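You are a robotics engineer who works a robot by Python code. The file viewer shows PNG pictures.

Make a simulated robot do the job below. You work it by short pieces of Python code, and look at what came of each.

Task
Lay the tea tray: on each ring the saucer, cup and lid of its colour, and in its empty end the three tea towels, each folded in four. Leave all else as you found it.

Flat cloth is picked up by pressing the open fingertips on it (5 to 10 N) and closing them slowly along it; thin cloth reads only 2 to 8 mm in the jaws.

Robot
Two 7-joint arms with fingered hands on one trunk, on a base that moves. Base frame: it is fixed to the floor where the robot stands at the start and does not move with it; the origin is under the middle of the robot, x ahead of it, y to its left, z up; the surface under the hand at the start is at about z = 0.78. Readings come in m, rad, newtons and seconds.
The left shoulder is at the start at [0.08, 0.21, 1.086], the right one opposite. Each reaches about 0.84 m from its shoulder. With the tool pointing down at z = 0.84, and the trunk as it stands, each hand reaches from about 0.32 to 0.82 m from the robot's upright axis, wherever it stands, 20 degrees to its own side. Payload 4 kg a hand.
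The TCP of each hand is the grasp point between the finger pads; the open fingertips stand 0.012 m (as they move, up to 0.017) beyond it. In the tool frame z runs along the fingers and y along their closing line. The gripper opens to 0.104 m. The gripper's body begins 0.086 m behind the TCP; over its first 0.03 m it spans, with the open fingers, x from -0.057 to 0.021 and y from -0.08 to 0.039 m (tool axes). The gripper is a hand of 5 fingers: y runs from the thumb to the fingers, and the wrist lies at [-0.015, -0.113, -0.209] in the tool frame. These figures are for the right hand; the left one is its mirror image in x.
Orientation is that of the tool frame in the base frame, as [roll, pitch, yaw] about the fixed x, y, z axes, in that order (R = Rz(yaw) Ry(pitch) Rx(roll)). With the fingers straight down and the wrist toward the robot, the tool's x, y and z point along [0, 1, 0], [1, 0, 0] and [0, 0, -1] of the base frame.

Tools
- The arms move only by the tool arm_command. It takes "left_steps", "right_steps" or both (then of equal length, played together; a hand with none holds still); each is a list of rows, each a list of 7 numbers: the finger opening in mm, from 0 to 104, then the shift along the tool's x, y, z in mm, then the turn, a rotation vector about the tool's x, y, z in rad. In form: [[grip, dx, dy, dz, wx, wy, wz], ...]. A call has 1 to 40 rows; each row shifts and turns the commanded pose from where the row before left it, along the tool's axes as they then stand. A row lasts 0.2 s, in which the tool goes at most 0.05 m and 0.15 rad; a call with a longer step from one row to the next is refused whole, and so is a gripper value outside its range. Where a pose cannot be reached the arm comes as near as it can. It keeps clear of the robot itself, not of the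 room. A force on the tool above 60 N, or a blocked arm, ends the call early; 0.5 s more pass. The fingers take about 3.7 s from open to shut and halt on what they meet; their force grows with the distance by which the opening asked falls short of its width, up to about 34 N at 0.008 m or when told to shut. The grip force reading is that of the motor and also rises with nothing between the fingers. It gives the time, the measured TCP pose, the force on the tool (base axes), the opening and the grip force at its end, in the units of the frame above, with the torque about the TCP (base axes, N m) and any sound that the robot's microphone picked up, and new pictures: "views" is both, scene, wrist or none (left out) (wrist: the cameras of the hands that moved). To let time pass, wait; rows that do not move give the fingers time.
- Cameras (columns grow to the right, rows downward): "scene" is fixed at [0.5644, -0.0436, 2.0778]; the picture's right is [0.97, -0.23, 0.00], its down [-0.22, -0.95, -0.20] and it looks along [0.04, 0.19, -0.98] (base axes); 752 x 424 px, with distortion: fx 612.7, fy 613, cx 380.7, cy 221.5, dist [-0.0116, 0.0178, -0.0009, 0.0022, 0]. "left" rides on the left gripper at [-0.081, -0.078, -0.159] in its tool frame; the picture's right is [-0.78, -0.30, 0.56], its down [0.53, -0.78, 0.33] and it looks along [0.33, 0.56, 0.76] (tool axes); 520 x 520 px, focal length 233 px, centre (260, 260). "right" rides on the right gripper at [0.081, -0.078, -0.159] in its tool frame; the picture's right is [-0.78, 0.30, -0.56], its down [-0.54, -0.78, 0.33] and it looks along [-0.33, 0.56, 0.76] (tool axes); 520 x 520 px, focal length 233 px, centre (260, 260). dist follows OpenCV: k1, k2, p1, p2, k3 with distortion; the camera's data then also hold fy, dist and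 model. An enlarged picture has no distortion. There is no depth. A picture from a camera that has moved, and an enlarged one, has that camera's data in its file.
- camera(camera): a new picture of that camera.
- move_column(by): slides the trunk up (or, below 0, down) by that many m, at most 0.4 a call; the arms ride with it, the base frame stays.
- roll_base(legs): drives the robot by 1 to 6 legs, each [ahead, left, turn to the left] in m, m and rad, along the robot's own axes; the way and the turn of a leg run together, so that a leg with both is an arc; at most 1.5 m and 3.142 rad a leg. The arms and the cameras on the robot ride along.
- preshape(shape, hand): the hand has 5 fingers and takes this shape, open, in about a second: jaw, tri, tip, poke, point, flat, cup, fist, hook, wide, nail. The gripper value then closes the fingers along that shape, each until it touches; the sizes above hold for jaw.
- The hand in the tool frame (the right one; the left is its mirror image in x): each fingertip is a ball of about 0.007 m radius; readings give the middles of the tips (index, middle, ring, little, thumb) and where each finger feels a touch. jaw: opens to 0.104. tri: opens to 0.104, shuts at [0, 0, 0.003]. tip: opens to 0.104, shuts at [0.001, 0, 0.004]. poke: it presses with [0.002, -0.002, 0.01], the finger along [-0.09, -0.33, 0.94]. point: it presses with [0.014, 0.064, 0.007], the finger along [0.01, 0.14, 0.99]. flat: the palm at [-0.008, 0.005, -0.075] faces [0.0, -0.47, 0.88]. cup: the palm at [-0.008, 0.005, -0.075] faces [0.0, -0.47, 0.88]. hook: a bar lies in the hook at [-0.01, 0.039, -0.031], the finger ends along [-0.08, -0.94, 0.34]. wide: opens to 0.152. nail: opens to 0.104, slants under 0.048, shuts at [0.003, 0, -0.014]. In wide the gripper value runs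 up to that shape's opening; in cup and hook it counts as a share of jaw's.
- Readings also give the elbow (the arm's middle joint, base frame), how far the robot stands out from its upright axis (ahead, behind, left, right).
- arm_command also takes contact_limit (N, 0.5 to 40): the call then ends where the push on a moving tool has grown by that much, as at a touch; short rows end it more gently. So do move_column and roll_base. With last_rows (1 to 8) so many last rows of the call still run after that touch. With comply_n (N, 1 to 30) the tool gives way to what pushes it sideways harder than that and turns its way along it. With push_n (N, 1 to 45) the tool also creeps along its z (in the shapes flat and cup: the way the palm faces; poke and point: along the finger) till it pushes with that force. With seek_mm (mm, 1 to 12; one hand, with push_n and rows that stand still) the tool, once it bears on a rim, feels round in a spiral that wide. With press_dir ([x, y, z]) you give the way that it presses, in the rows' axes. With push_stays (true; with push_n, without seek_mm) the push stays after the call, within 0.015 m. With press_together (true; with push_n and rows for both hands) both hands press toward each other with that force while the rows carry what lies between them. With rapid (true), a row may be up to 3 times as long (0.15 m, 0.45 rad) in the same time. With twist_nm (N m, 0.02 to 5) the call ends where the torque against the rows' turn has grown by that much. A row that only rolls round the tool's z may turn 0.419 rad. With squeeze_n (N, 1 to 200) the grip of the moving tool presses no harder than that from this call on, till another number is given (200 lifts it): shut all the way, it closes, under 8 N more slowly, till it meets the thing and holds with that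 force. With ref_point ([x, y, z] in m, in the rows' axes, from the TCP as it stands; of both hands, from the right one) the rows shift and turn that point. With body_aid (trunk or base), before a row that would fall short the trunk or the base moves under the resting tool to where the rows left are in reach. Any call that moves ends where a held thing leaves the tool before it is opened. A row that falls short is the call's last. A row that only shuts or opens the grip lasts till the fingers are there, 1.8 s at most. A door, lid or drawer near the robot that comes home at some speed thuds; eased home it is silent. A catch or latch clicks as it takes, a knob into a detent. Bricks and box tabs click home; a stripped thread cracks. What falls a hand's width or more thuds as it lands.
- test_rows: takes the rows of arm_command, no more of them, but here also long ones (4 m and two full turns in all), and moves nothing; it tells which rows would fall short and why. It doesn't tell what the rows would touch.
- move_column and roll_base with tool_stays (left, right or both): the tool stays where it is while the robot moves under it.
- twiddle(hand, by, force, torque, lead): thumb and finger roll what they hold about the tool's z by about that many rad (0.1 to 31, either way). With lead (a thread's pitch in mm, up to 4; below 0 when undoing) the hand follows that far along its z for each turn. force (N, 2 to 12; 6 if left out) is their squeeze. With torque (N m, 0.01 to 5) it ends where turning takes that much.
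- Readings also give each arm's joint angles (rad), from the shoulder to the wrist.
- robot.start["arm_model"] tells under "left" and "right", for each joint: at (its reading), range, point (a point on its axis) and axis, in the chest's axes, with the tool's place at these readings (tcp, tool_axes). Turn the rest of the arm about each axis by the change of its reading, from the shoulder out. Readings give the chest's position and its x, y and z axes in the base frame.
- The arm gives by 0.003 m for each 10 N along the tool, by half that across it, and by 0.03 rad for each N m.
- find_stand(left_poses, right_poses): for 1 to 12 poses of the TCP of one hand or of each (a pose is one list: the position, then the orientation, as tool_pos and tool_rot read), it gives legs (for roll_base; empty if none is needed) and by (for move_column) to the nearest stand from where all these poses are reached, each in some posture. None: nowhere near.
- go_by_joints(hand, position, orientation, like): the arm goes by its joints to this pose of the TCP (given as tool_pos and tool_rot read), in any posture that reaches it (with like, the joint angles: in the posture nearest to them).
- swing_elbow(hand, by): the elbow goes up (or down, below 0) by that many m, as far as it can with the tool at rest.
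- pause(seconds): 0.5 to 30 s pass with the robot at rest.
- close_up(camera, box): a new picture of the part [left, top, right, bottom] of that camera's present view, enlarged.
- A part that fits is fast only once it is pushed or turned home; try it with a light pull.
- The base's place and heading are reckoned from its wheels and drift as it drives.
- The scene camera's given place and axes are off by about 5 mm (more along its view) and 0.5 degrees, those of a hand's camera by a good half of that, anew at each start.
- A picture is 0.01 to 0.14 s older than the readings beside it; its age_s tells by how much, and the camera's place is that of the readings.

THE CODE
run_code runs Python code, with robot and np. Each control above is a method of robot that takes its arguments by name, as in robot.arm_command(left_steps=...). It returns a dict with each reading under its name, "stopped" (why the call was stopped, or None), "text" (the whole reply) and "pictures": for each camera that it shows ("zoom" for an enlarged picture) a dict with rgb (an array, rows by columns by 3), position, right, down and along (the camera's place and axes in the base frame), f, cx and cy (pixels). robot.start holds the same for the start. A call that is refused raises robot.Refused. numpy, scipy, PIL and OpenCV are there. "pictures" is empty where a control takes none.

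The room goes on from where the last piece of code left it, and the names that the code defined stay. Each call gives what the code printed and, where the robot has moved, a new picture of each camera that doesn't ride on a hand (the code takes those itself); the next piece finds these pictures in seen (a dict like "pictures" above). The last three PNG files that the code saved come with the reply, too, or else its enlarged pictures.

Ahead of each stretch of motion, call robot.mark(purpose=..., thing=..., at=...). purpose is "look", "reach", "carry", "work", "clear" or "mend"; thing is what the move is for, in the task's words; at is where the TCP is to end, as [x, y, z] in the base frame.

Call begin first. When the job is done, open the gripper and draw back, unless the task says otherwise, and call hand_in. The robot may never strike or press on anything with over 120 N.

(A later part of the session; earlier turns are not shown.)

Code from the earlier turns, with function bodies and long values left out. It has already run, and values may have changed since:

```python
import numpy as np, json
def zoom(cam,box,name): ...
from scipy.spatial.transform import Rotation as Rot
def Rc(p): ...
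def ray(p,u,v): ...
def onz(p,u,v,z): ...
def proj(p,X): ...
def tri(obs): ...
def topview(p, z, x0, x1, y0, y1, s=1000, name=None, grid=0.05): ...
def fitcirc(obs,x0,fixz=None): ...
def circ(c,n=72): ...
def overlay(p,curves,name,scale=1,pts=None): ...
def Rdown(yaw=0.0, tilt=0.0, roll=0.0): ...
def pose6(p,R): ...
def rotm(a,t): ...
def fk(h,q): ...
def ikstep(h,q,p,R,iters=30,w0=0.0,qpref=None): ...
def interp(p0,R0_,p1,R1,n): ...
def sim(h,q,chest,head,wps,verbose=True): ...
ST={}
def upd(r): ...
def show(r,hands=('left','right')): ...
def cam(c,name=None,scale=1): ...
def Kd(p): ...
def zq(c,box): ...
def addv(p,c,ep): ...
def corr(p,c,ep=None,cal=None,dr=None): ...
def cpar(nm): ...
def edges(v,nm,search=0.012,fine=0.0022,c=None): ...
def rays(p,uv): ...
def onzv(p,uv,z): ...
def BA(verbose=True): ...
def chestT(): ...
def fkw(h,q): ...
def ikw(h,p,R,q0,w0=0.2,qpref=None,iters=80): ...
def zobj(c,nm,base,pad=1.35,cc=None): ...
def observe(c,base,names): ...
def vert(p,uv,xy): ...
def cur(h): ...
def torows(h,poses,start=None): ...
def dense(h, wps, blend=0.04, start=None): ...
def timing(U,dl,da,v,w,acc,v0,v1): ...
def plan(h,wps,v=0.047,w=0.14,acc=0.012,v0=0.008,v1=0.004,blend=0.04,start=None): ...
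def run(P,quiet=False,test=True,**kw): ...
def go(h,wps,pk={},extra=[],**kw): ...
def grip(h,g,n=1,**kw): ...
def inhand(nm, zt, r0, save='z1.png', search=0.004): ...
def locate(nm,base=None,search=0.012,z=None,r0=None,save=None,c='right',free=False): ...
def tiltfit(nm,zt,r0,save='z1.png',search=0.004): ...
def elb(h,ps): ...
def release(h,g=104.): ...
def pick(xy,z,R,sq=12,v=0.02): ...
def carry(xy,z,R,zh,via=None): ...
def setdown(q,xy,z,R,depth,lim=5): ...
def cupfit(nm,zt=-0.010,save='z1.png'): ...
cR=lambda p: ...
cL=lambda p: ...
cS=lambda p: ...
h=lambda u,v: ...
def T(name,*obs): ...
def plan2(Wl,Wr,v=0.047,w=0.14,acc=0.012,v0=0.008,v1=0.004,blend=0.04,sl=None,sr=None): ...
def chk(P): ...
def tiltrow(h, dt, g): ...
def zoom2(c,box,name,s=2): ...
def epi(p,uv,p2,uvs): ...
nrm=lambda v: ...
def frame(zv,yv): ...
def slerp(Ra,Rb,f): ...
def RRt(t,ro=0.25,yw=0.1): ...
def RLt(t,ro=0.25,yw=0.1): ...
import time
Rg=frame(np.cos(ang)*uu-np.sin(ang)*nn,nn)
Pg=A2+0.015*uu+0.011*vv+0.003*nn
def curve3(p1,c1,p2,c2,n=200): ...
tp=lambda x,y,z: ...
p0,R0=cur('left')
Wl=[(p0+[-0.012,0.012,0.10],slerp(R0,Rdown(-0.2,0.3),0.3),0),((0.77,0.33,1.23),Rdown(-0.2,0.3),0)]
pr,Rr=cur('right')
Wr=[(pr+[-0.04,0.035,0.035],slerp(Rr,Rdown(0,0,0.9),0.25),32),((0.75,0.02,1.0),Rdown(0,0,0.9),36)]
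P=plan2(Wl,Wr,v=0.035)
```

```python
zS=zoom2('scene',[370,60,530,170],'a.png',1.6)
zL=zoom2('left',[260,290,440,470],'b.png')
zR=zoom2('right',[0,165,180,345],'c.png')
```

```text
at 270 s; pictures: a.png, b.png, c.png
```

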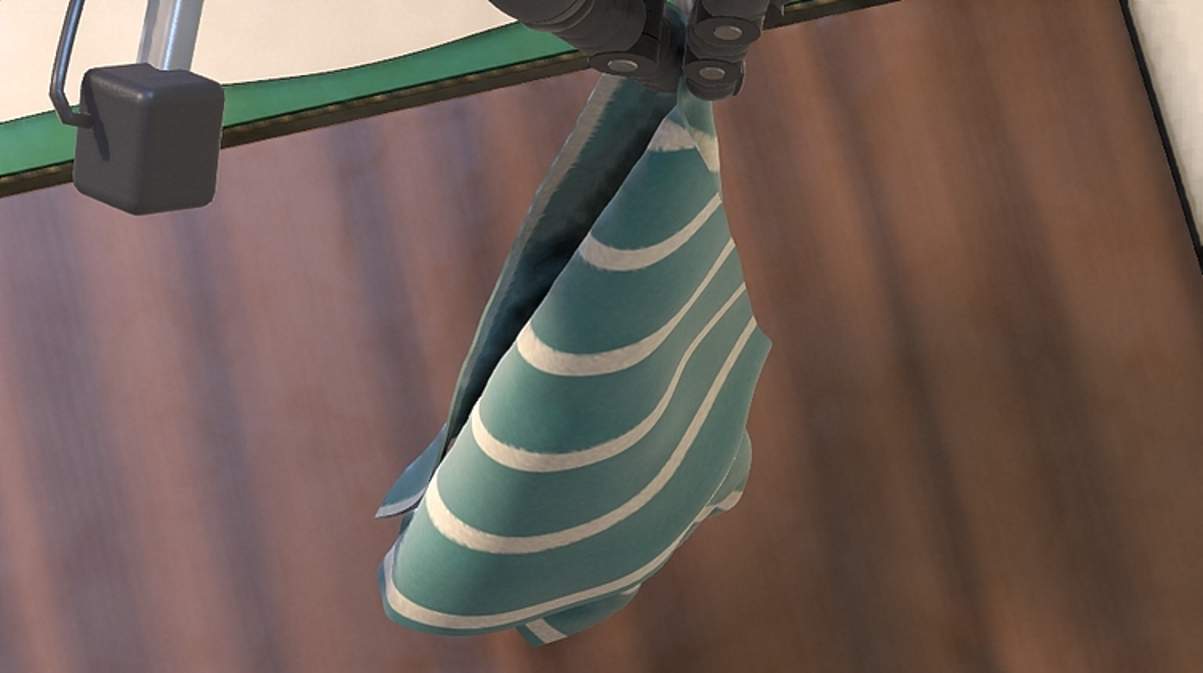

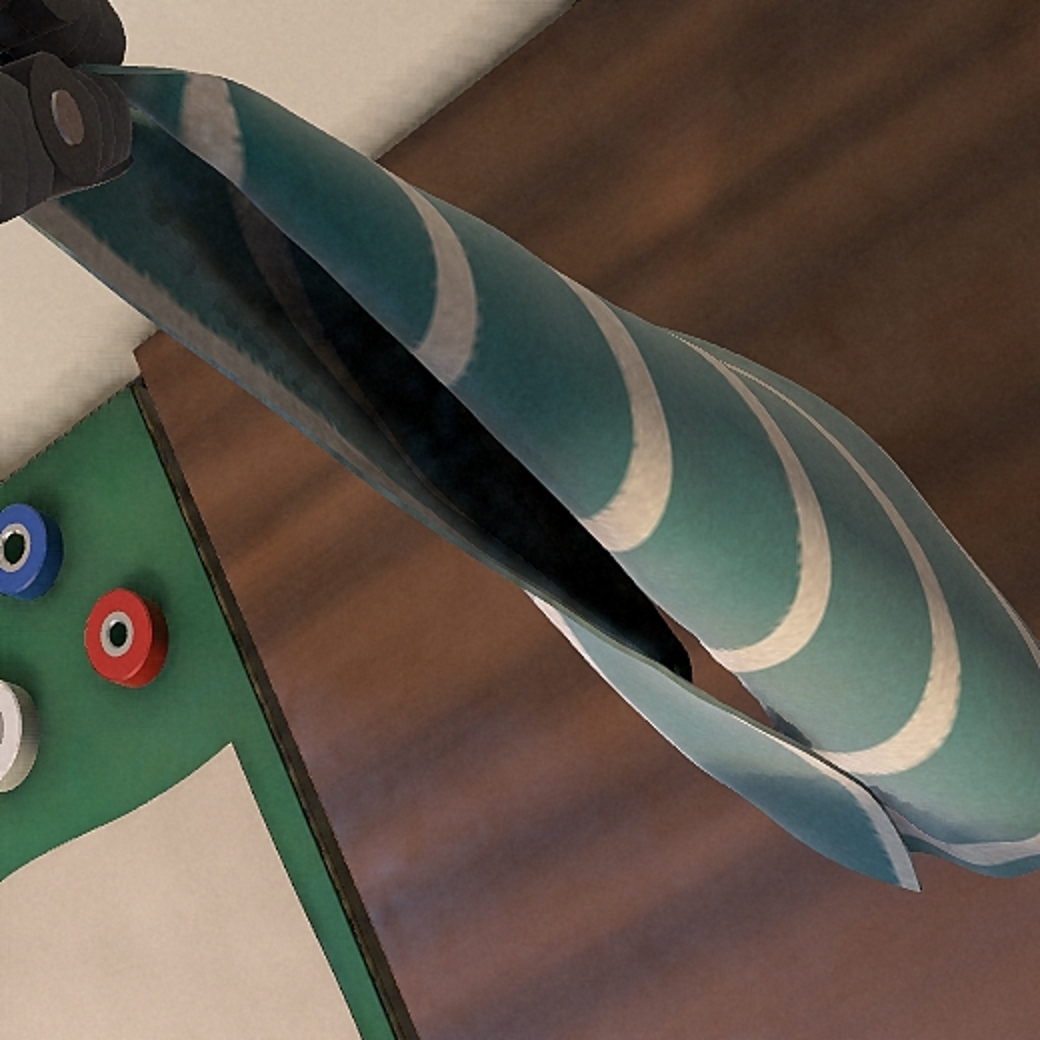

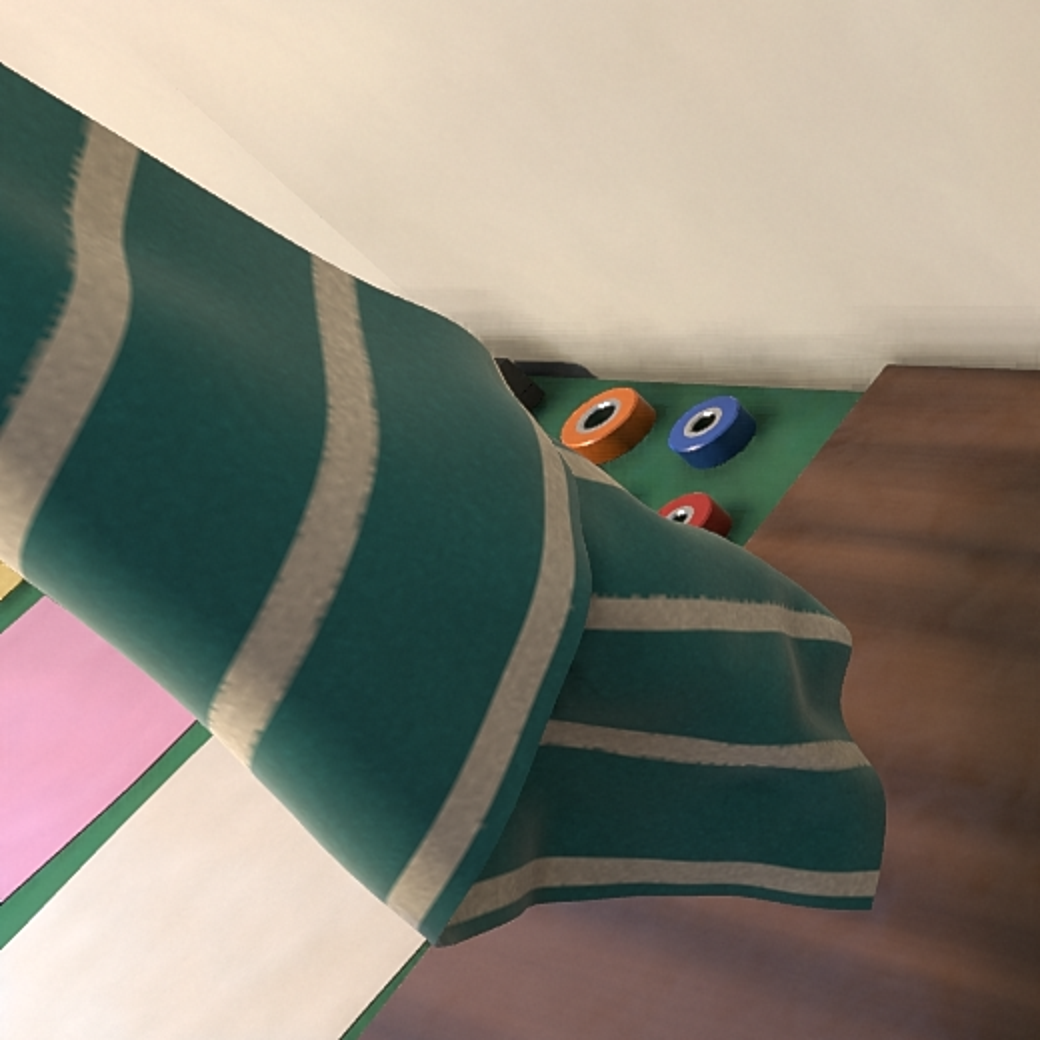

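```python
zS=zoom2('scene',[430,90,510,150],'a.png',2)
zR=zoom2('right',[20,180,140,300],'c.png')
zL=zoom2('left',[320,300,460,470],'b.png')
print(ST['time'])
```

```text
263.7
at 276 s; pictures: a.png, c.png, b.png
```

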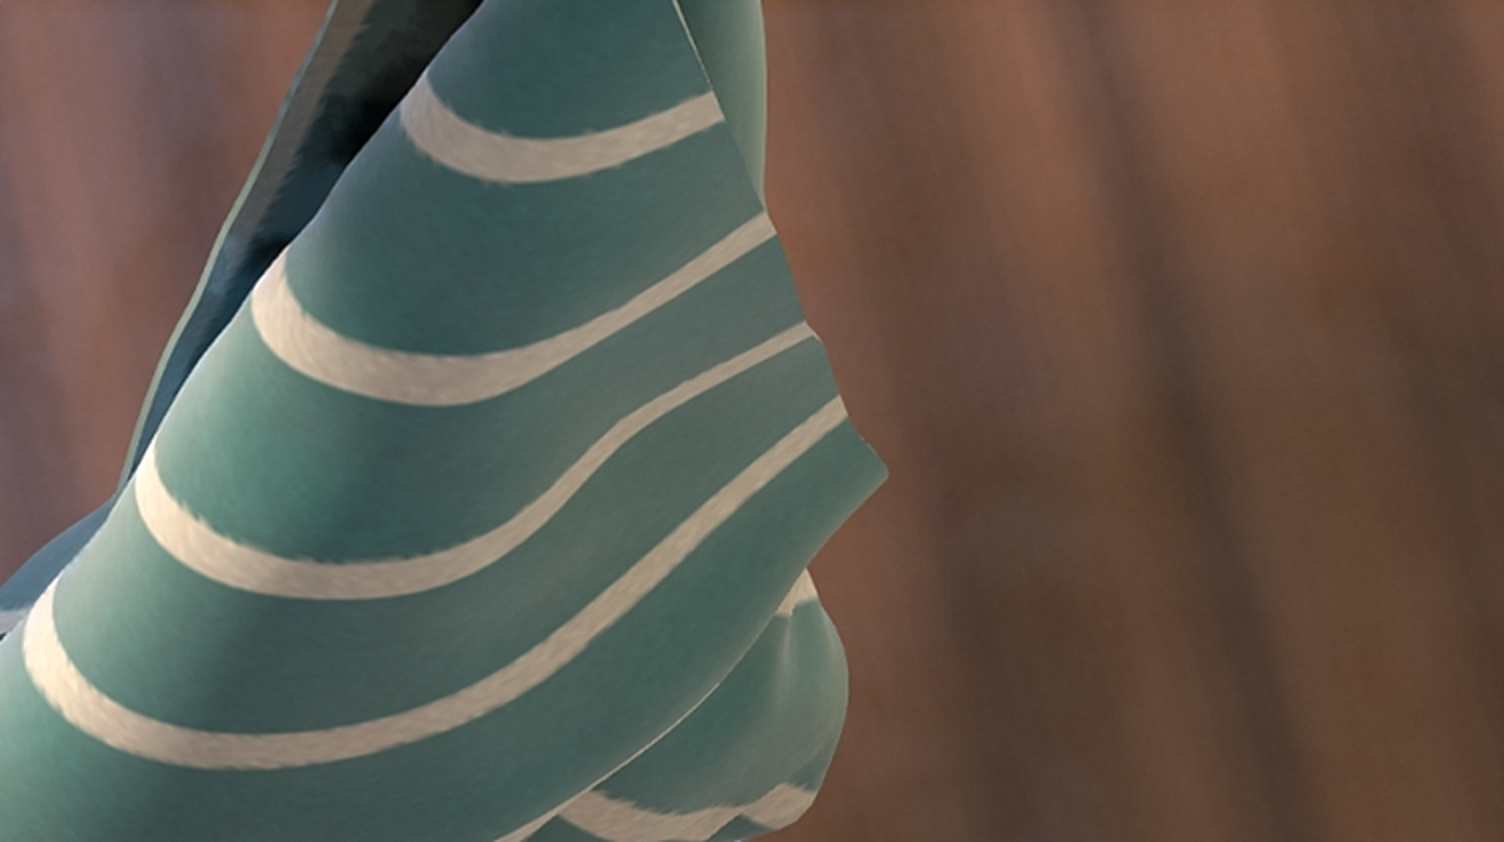

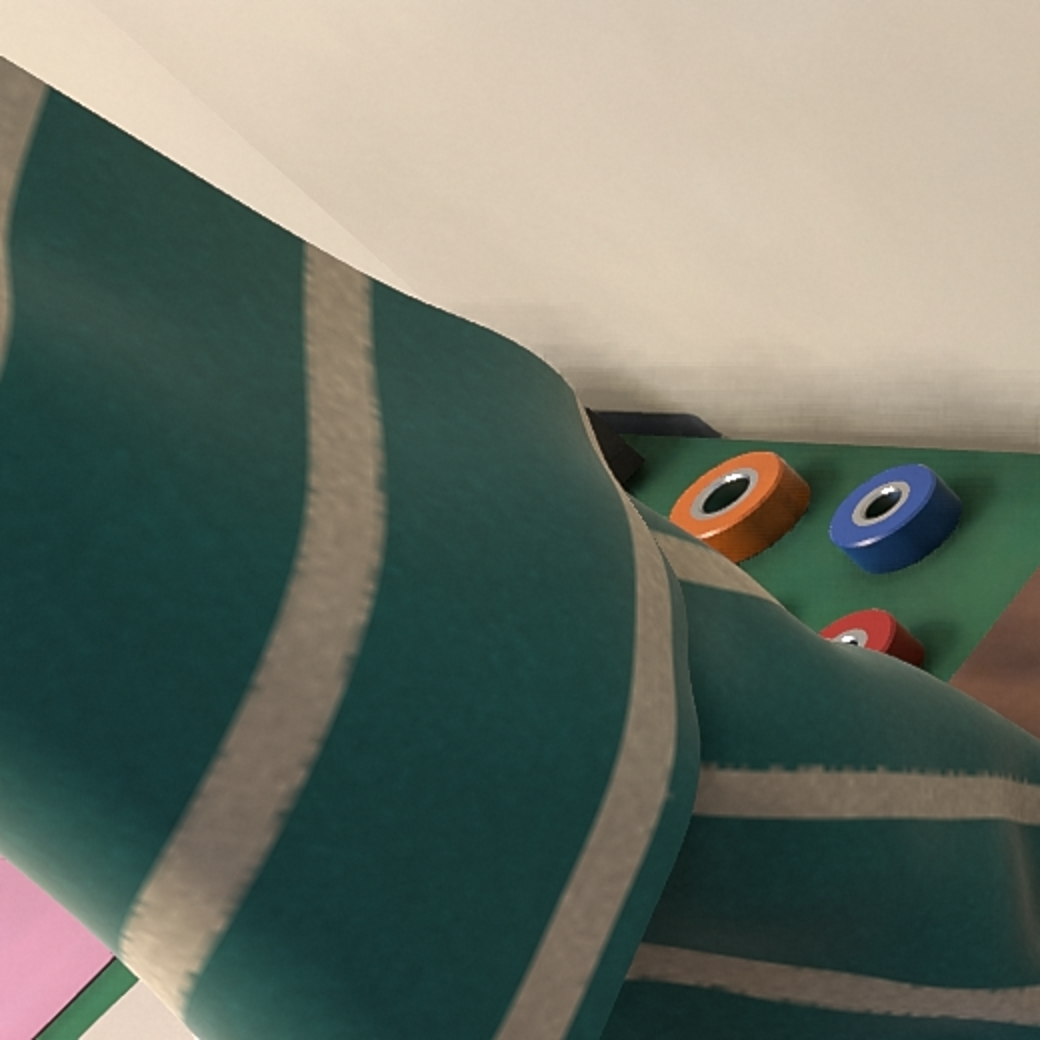

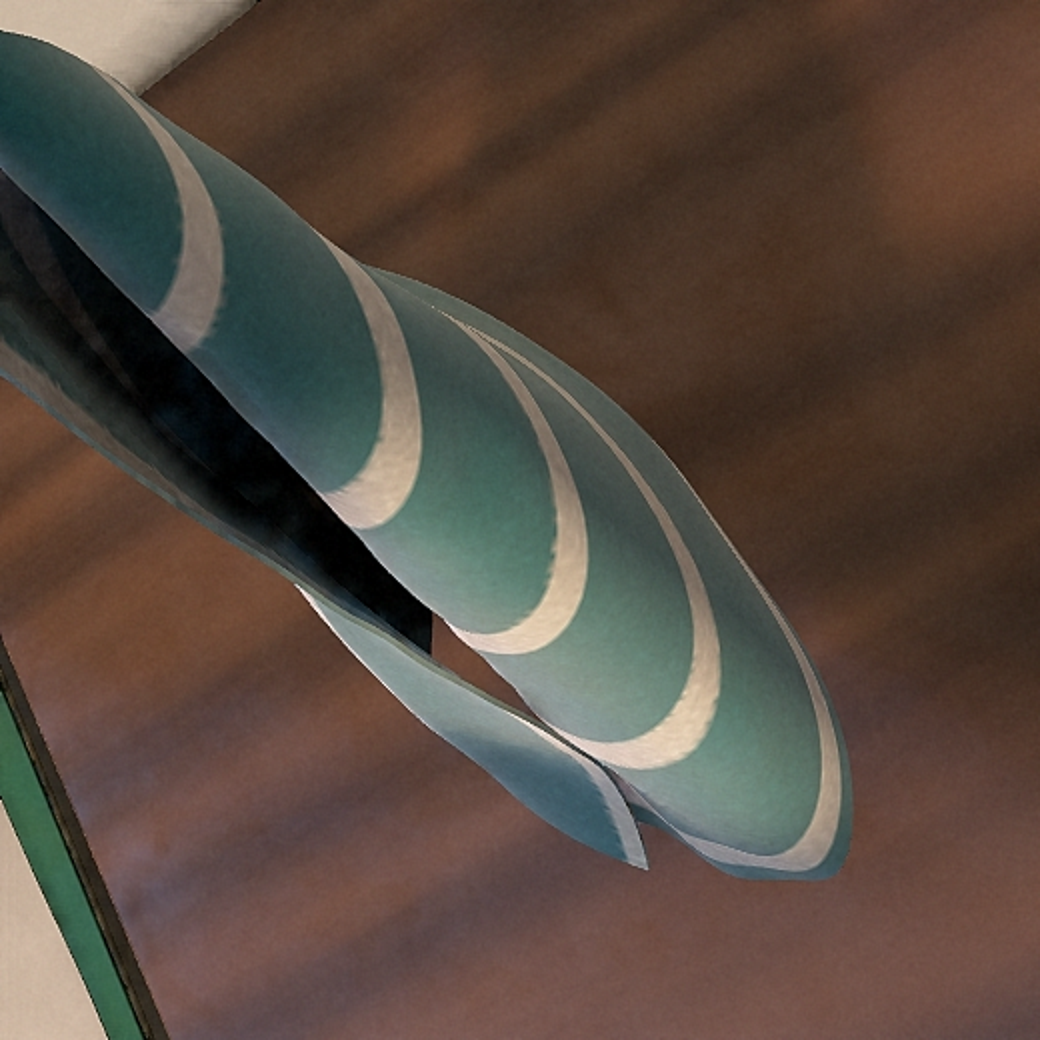

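```python
for yw in (-1.2,-1.5):
    P={'left':plan('left',[((0.76,0.33,1.23),Rdown(yw,0.35),0)],w=0.1)};chk(P)
# rough place of the lower bulge and of the silhouette corner
o,d=ray(zS,*h(888,470))
for t in np.arange(1.10,1.2,0.01):
    X=o+d*t;print(X.round(3),np.linalg.norm(X-cur('left')[0]).round(3),(proj(zR,X[None])*2).round())
```

```text
13 rows: every row is in reach
left elbow y 0.59..0.61 zmin 1.12 end [0.6  0.59 1.12] [ 0.62  1.48 -0.47  1.47  1.72 -1.72 -0.29] err 0.000
16 rows: every row is in reach
left elbow y 0.57..0.61 zmin 1.12 end [0.62 0.57 1.13] [ 0.53  1.51 -0.45  1.25  1.86 -1.85 -0.57] err 0.000
[0.81  0.293 1.061] 0.178 [[285. 167.]]
[0.813 0.296 1.051] 0.187 [[343. 209.]]
[0.815 0.299 1.042] 0.196 [[398. 249.]]
[0.817 0.302 1.033] 0.205 [[449. 286.]]
[0.819 0.305 1.024] 0.214 [[498. 321.]]
[0.822 0.308 1.014] 0.223 [[544. 355.]]
[0.824 0.311 1.005] 0.232 [[587. 386.]]
[0.826 0.314 0.996] 0.241 [[628. 416.]]
[0.829 0.317 0.987] 0.25 [[667. 444.]]
[0.831 0.32  0.977] 0.26 [[704. 471.]]
at 277 s; pictures: scene
```

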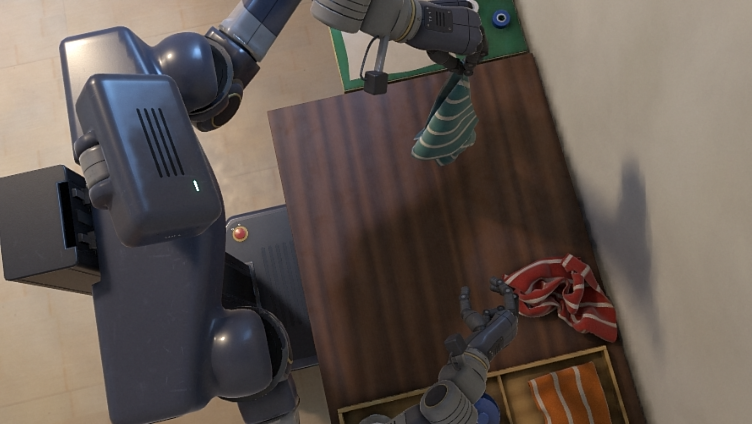

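```python
for yw,tl in ((-1.7,0.4),(-1.9,0.5)):
    P={'left':plan('left',[((0.76,0.33,1.23),Rdown(yw,tl),0)],w=0.1)};chk(P)
for hd in (100,120,140):
    z=np.array([np.cos(np.radians(hd)),np.sin(np.radians(hd)),-0.25]);y=np.array([np.sin(np.radians(hd)),-np.cos(np.radians(hd)),0])
    P={'right':plan('right',[((0.745,0.27,0.995),frame(z,y),30)])};print(hd);chk(P)
print(robot.start['arm_model']['left'])
```

```text
18 rows: every row is in reach
left elbow y 0.56..0.61 zmin 1.12 end [0.63 0.56 1.14] [ 0.47  1.53 -0.44  1.09  1.94 -1.95 -0.74] err 0.000
20 rows: every row is in reach
left elbow y 0.55..0.62 zmin 1.11 end [0.63 0.55 1.15] [ 0.45  1.56 -0.54  0.92  2.14 -1.99 -0.92] err 0.005
100
9 rows: every row is in reach
right elbow y -0.27..-0.18 zmin 0.95 end [ 0.49 -0.18  0.95] [ 0.87  0.79 -1.52  1.83  1.32 -0.47  0.92] err 0.000
120
9 rows: every row is in reach
right elbow y -0.27..-0.16 zmin 0.97 end [ 0.53 -0.16  0.97] [ 0.68  0.86 -1.3   1.52  1.97 -0.83  0.28] err 0.000
140
10 rows: every row is in reach
right elbow y -0.27..-0.13 zmin 1.00 end [ 0.59 -0.13  1.  ] [ 0.43  1.01 -1.19  1.13  2.24 -1.22 -0.01] err 0.000
{'at': [1.46363, 1.11352, -0.96953, 2.07205, 1.14581, -1.67621, 0.29269], 'range': [[-1.8675, 1.8675], [-1.15192, 2.16421], [-2.56563, 2.56563], [0.03491, 2.56563], [-2.86234, 2.86234], [-2.00713, 2.00713], [-3.00197, 3.00197]], 'point': [[0.0778, 0.2079, 0.0706], [0.0779, 0.208, 0.0006], [0.0866, 0.2884, -0.0389], [0.09, 0.4727, -0.1415], [0.1469, 0.4277, -0.0755], [0.2887, 0.3687, 0.0588], [0.331, 0.3688, 0.003]], 'axis': [[-0.0019, -0.0018, 1.0], [0.9943, -0.1069, 0.0017], [-0.0968, -0.8929, 0.4398], [0.5249, -0.4212, -0.7396], [-0.6951, 0.2893, -0.6581], [-0.231, -0.9568, -0.1766], [-0.6038, -0.0014, 0.7972]], 'slides': [False, False, False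, False, False, False, False], 'tcp': [0.4027, 0.3541, -0.1502], 'tool_axes': [[0.0011, 1.0, 0.0026], [1.0, -0.0011, 0.0024], [0.0024, 0.0026, -1.0]]}
at 277 s; pictures: scene
```

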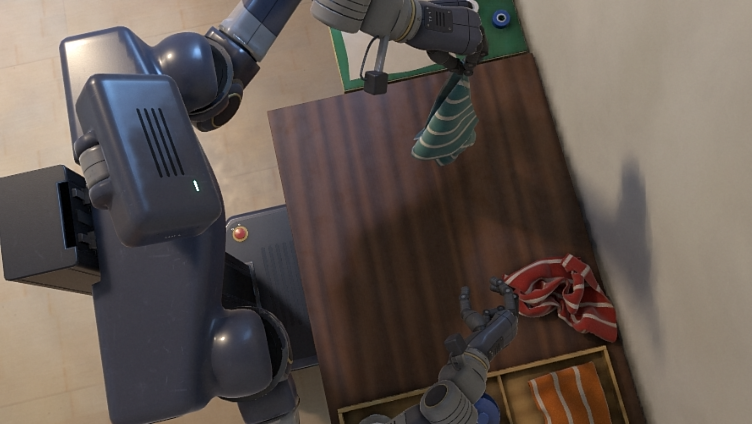

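```python
def RH(hd,pit=0.25,rl=0.0):
    hd=np.radians(hd);z=np.array([np.cos(hd)*np.cos(pit),np.sin(hd)*np.cos(pit),-np.sin(pit)]);y=np.array([np.sin(hd),-np.cos(hd),0])
    return frame(z,y)@Rot.from_euler('z',rl).as_matrix()
robot.mark(purpose='reach',thing='teal tea towel (second corner)',at=[0.745,0.275,0.99])
P=plan2([((0.76,0.33,1.23),Rdown(-1.6,0.37),0)],[((0.80,0.15,1.01),RH(118,0.3),32)],w=0.1);chk(P)
r=run(P)
upd(robot.pause(seconds=1.5))
R=cam('right','r.png',2);L=cam('left','l.png',2)
zS=zoom2('scene',[380,60,540,200],'a.png',1.6)
```

```text
17 rows: every row is in reach
left elbow y 0.56..0.61 zmin 1.12 end [0.62 0.56 1.13] [ 0.5   1.52 -0.45  1.17  1.9  -1.9  -0.65] err 0.000
right elbow y -0.27..-0.20 zmin 1.00 end [ 0.53 -0.2   1.  ] [ 0.82  1.   -1.21  1.33  2.13 -1.1   0.13] err 0.000
t 281.0 stopped None
 left pos [0.7596, 0.33, 1.2303] rot [2.768, 0.002, -0.032] F [1.6, 2.0, -0.9] gap 0.0000 gf 20.0 elb [0.614, 0.582, 1.143] q [0.555, 1.55, -0.538, 1.183, 1.99, -1.84, -0.663]
 right pos [0.8005, 0.1508, 1.0102] rot [3.136, -1.265, 2.063] F [-2.1, 2.3, -2.3] gap 0.0333 gf 0.0 elb [0.523, -0.2, 0.996] q [0.826, 0.993, -1.201, 1.346, 2.121, -1.105, 0.136]
 left joints allow a turn about the tool's z of: [0.524, -1.396]
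 right joints allow a turn about the tool's z of: [2.269, -1.396]
at 283 s; pictures: scene, r.png, l.png, a.png
```

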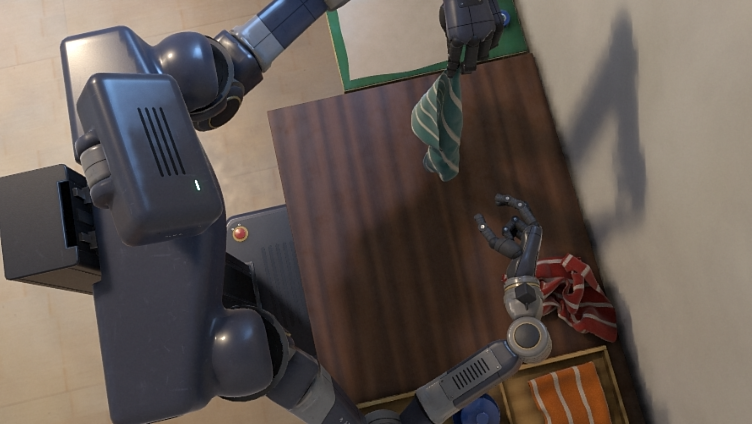

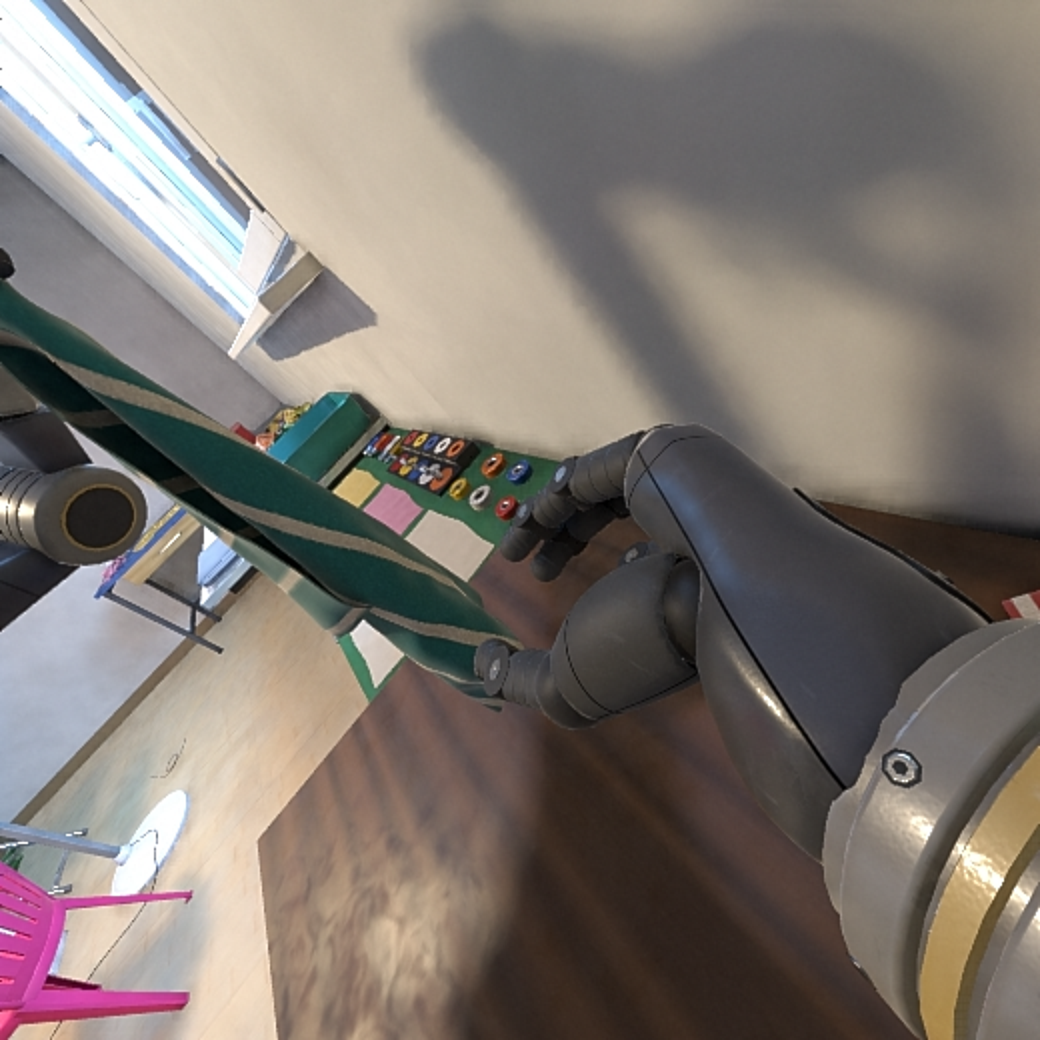

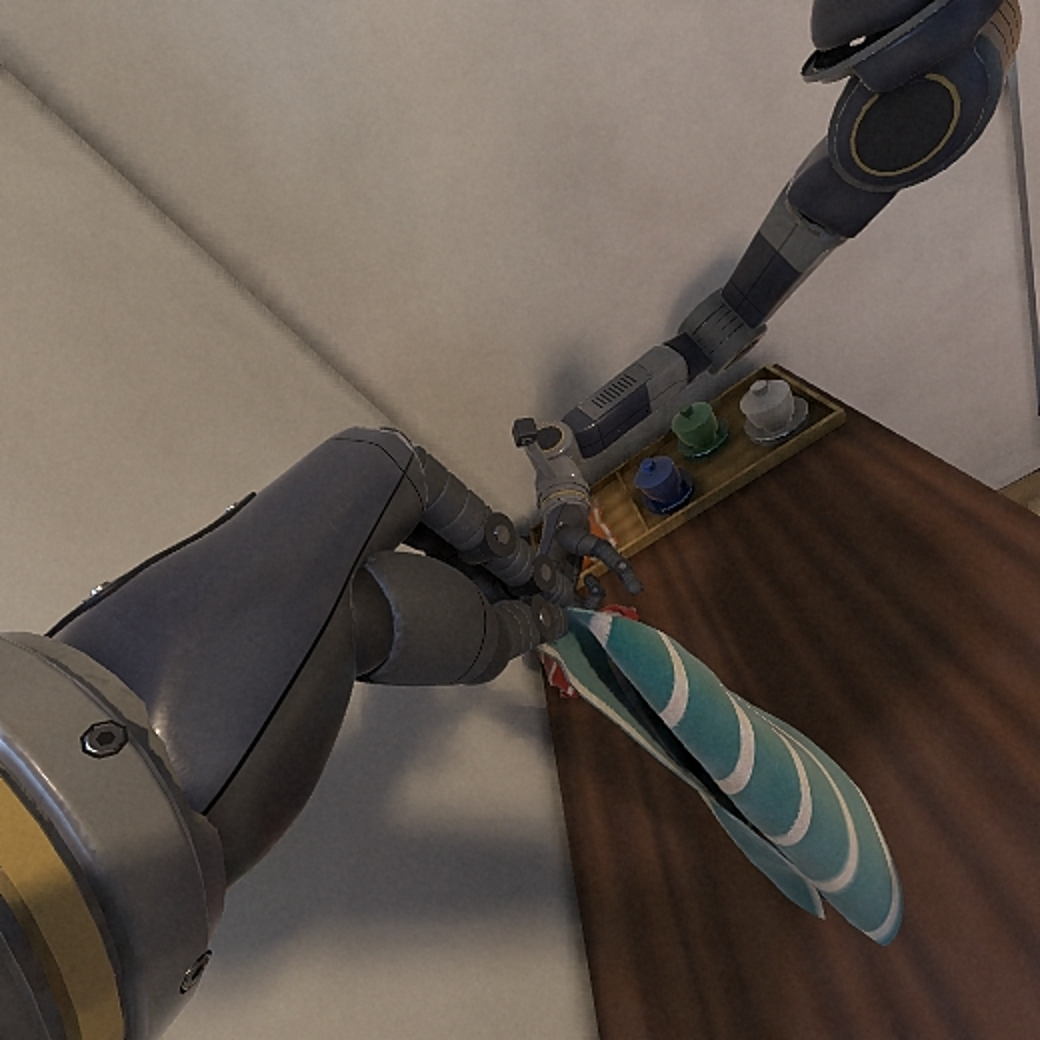

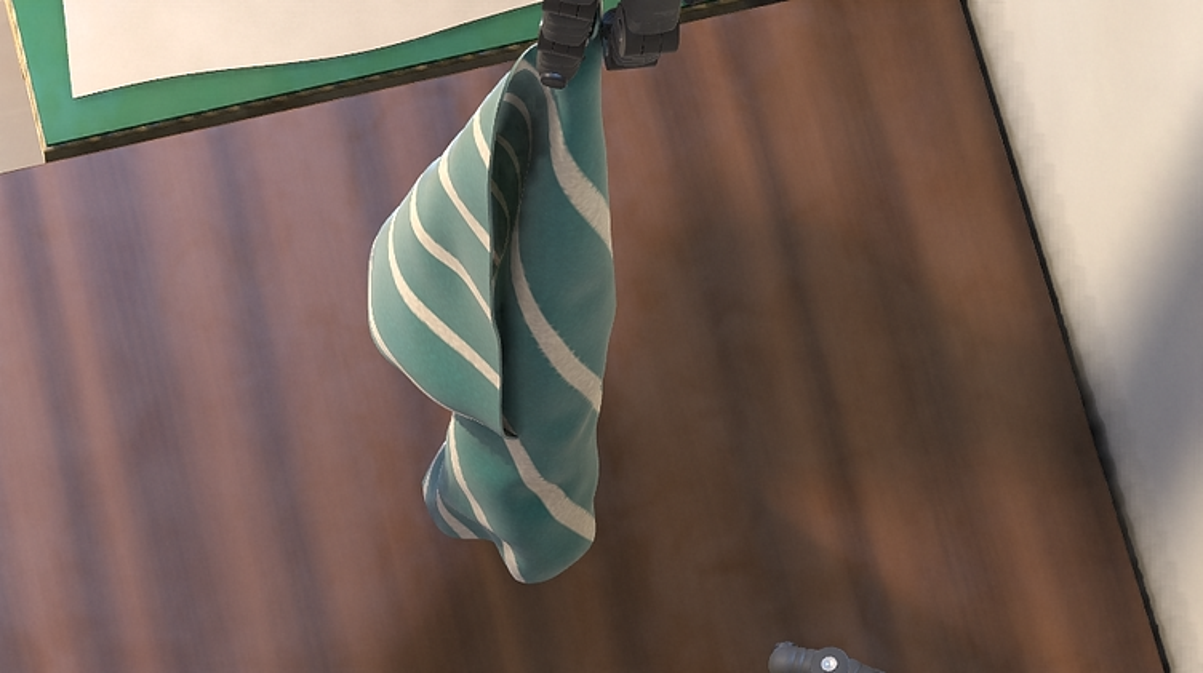

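```python
time.sleep(3.5)
zR=zoom2('right',[120,250,220,350],'c.png')
zS=zoom2('scene',[415,120,485,170],'a.png',2)
```

```text
at 283 s; pictures: c.png, a.png
```

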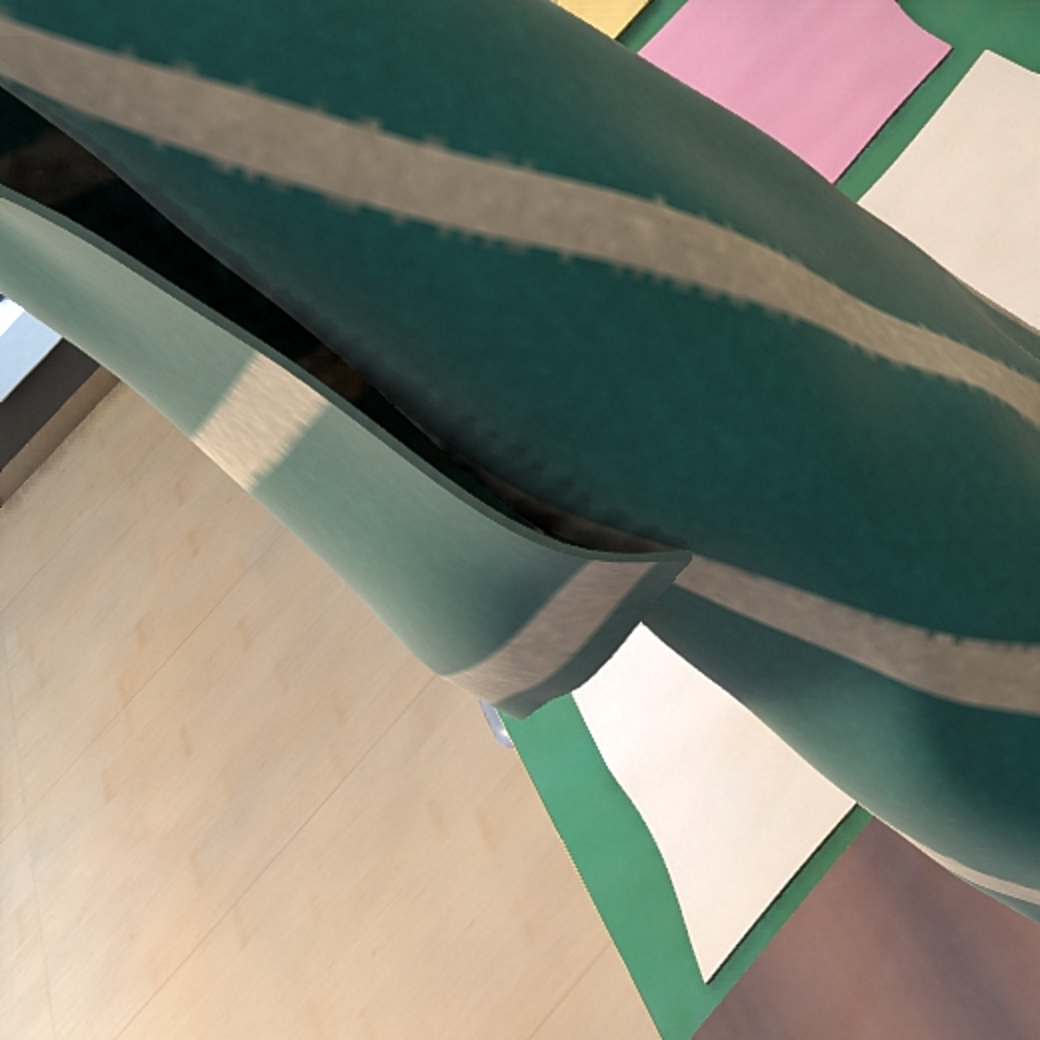

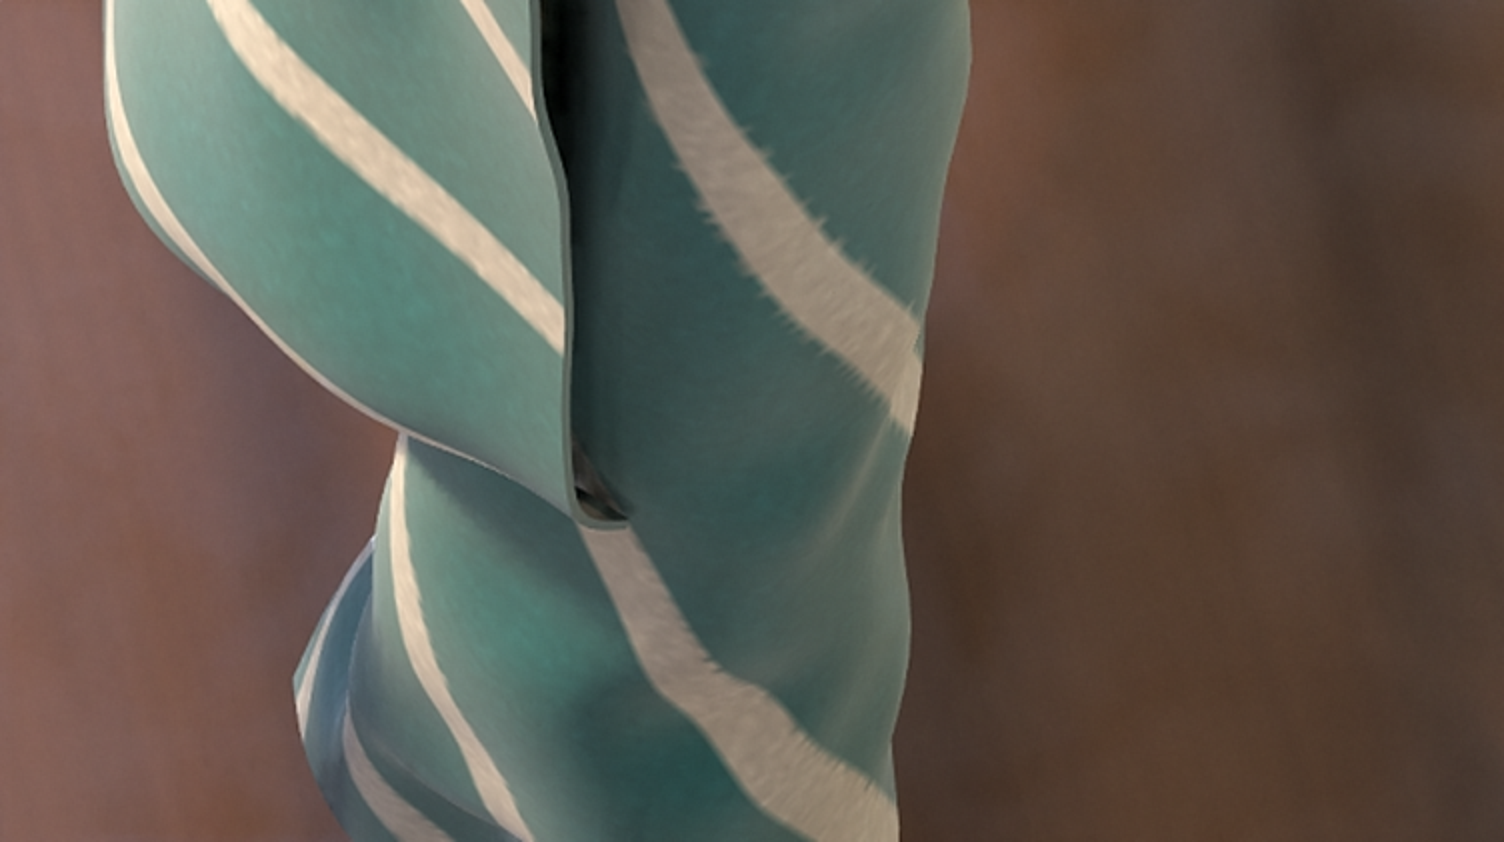

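```python
B2=T('corner',(zR,h(690,555)),(zS,h(627,522)))
e5a=T('s5 top',(zR,h(262,352)),(zS,h(565,303)))
e5b=T('s5 bot',(zR,h(328,402)),(zS,h(565,357)))
def curve3(p1,c1,p2,c2,n=300):
    c2=np.array(c2,float);s=np.r_[0,np.cumsum(np.linalg.norm(np.diff(c2,axis=0),axis=1))];t=np.linspace(0,s[-1],n)
    d=np.stack([np.interp(t,s,c2[:,0]),np.interp(t,s,c2[:,1])],1);out=[]
    rs=[ray(p2,*h(*w)) for w in d]
    for q in c1:
        o,r=ray(p1,*h(*q));ee=[abs((o2-o)@np.cross(r,r2))/np.linalg.norm(np.cross(r,r2)) for o2,r2 in rs];i=int(np.argmin(ee))
        X,e=tri([(p1,*h(*q)),(p2,*h(*d[i]))]);out.append(X);print(q,d[i].round(),X.round(4),'%.4f'%ee[i])
    return np.array(out)
print('s5 lower boundary');c5=curve3(zR,[(328,402),(290,450),(250,490)],zS,[(565,357),(440,245),(340,165),(235,50),(207,0)])
print('s6 upper');c6=curve3(zR,[(588,560),(550,605),(500,650),(445,675)],zS,[(577,512),(480,462),(405,428),(330,380),(240,295),(160,195),(125,120),(110,40)])
print('fold stripe upper/right');f1=curve3(zR,[(700,558),(800,590),(920,632),(1035,645)],zS,[(630,525),(670,595),(720,670),(770,690),(815,745),(893,795)])
print('fold stripe lower/left');f2=curve3(zR,[(680,586),(800,635),(950,700),(1035,715)],zS,[(580,528),(620,620),(660,700),(720,740),(760,805),(820,840)])
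print('fold upper stripe');f3=curve3(zR,[(20,85),(160,145),(400,215),(600,260),(770,305)],zS,[(615,0),(650,110),(700,210),(760,290),(850,365),(910,435)])
print(zR['position'])
```

```text
corner [0.748  0.2808 0.9878] [0.0008, 0.0008]
s5 top [0.7385 0.2899 1.0411] [0.0009, 0.0009]
s5 bot [0.7385 0.2868 1.0326] [0.0008, 0.0008]
s5 lower boundary
(328, 402) [565. 357.] [0.7385 0.2868 1.0326] 0.0017
(290, 450) [451. 255.] [0.7295 0.3023 1.027 ] 0.0000
(250, 490) [305. 127.] [0.7188 0.3221 1.0204] 0.0000
s6 upper
(588, 560) [577. 512.] [0.7411 0.2801 0.9982] 0.0014
(550, 605) [498. 471.] [0.7336 0.2873 0.9949] 0.0000
(500, 650) [386. 416.] [0.7237 0.2975 0.9911] 0.0000
(445, 675) [124. 116.] [0.7062 0.3445 0.9728] 0.0000
fold stripe upper/right
(700, 558) [736. 677.] [0.7526 0.2574 0.9989] 0.0000
(800, 590) [739. 677.] [0.7554 0.2614 0.984 ] 0.0000
(920, 632) [735. 676.] [0.7587 0.2673 0.9636] 0.0000
(1035, 645) [785. 708.] [0.7658 0.2662 0.9496] 0.0000
fold stripe lower/left
(680, 586) [786. 820.] [0.752  0.2379 1.0087] 0.0000
(800, 635) [768. 810.] [0.7538 0.2443 0.99  ] 0.0000
(950, 700) [601. 576.] [0.751  0.2895 0.9388] 0.0000
(1035, 715) [718. 738.] [0.7587 0.2664 0.9425] 0.0000
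fold upper stripe
(20, 85) [772. 300.] [0.7511 0.2718 1.0829] 0.0000
(160, 145) [764. 293.] [0.7533 0.2774 1.068 ] 0.0000
(400, 215) [808. 330.] [0.7614 0.2802 1.0435] 0.0000
(600, 260) [880. 400.] [0.7708 0.277  1.0238] 0.0000
(770, 305) [910. 435.] [0.7778 0.2788 1.0029] 0.0013
[7.90906769e-01 1.21133115e-04 1.13227045e+00]
at 283 s; pictures: none, as the robot has not moved
```

```python
Rq=RH(100,0.28)
def F2T(F,R,g): return np.array(F)-R@np.array([0,(g/2+7)/1000,0.004])
W=[(F2T((0.775,0.250,1.030),Rq,22),Rq,22),(F2T((0.7475,0.2845,1.022),Rq,22),Rq,22),(F2T((0.738,0.299,1.016),Rq,22),Rq,22)]
P1=plan('right',W[:1],v=0.03,v1=0.012);P2=plan('right',W[1:],v=0.009,v0=0.009,v1=0.004,blend=0.006,start=W[0][:2])
P={'right':P1+[(p,R_,22) for p,R_,g in P2]};chk(P)
r=run(P)
time.sleep(2)
zR=zoom2('right',[190,240,330,380],'c.png')
zS=zoom2('scene',[405,115,495,185],'a.png',2)
```

```text
13 rows: every row is in reach
right elbow y -0.22..-0.19 zmin 0.97 end [ 0.52 -0.19  0.97] [ 0.8   0.88 -1.55  1.94  0.98 -0.48  1.34] err 0.000
t 285.6 stopped None
 right pos [0.7206, 0.2924, 1.0166] rot [-3.129, -1.292, 1.738] F [-1.5, 2.1, -0.5] gap 0.0210 gf 0.1 elb [0.512, -0.187, 0.975] q [0.817, 0.878, -1.552, 1.95, 1.002, -0.476, 1.316]
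 right joints allow a turn about the tool's z of: [2.967, -0.175]
at 286 s; pictures: scene, c.png, a.png
```

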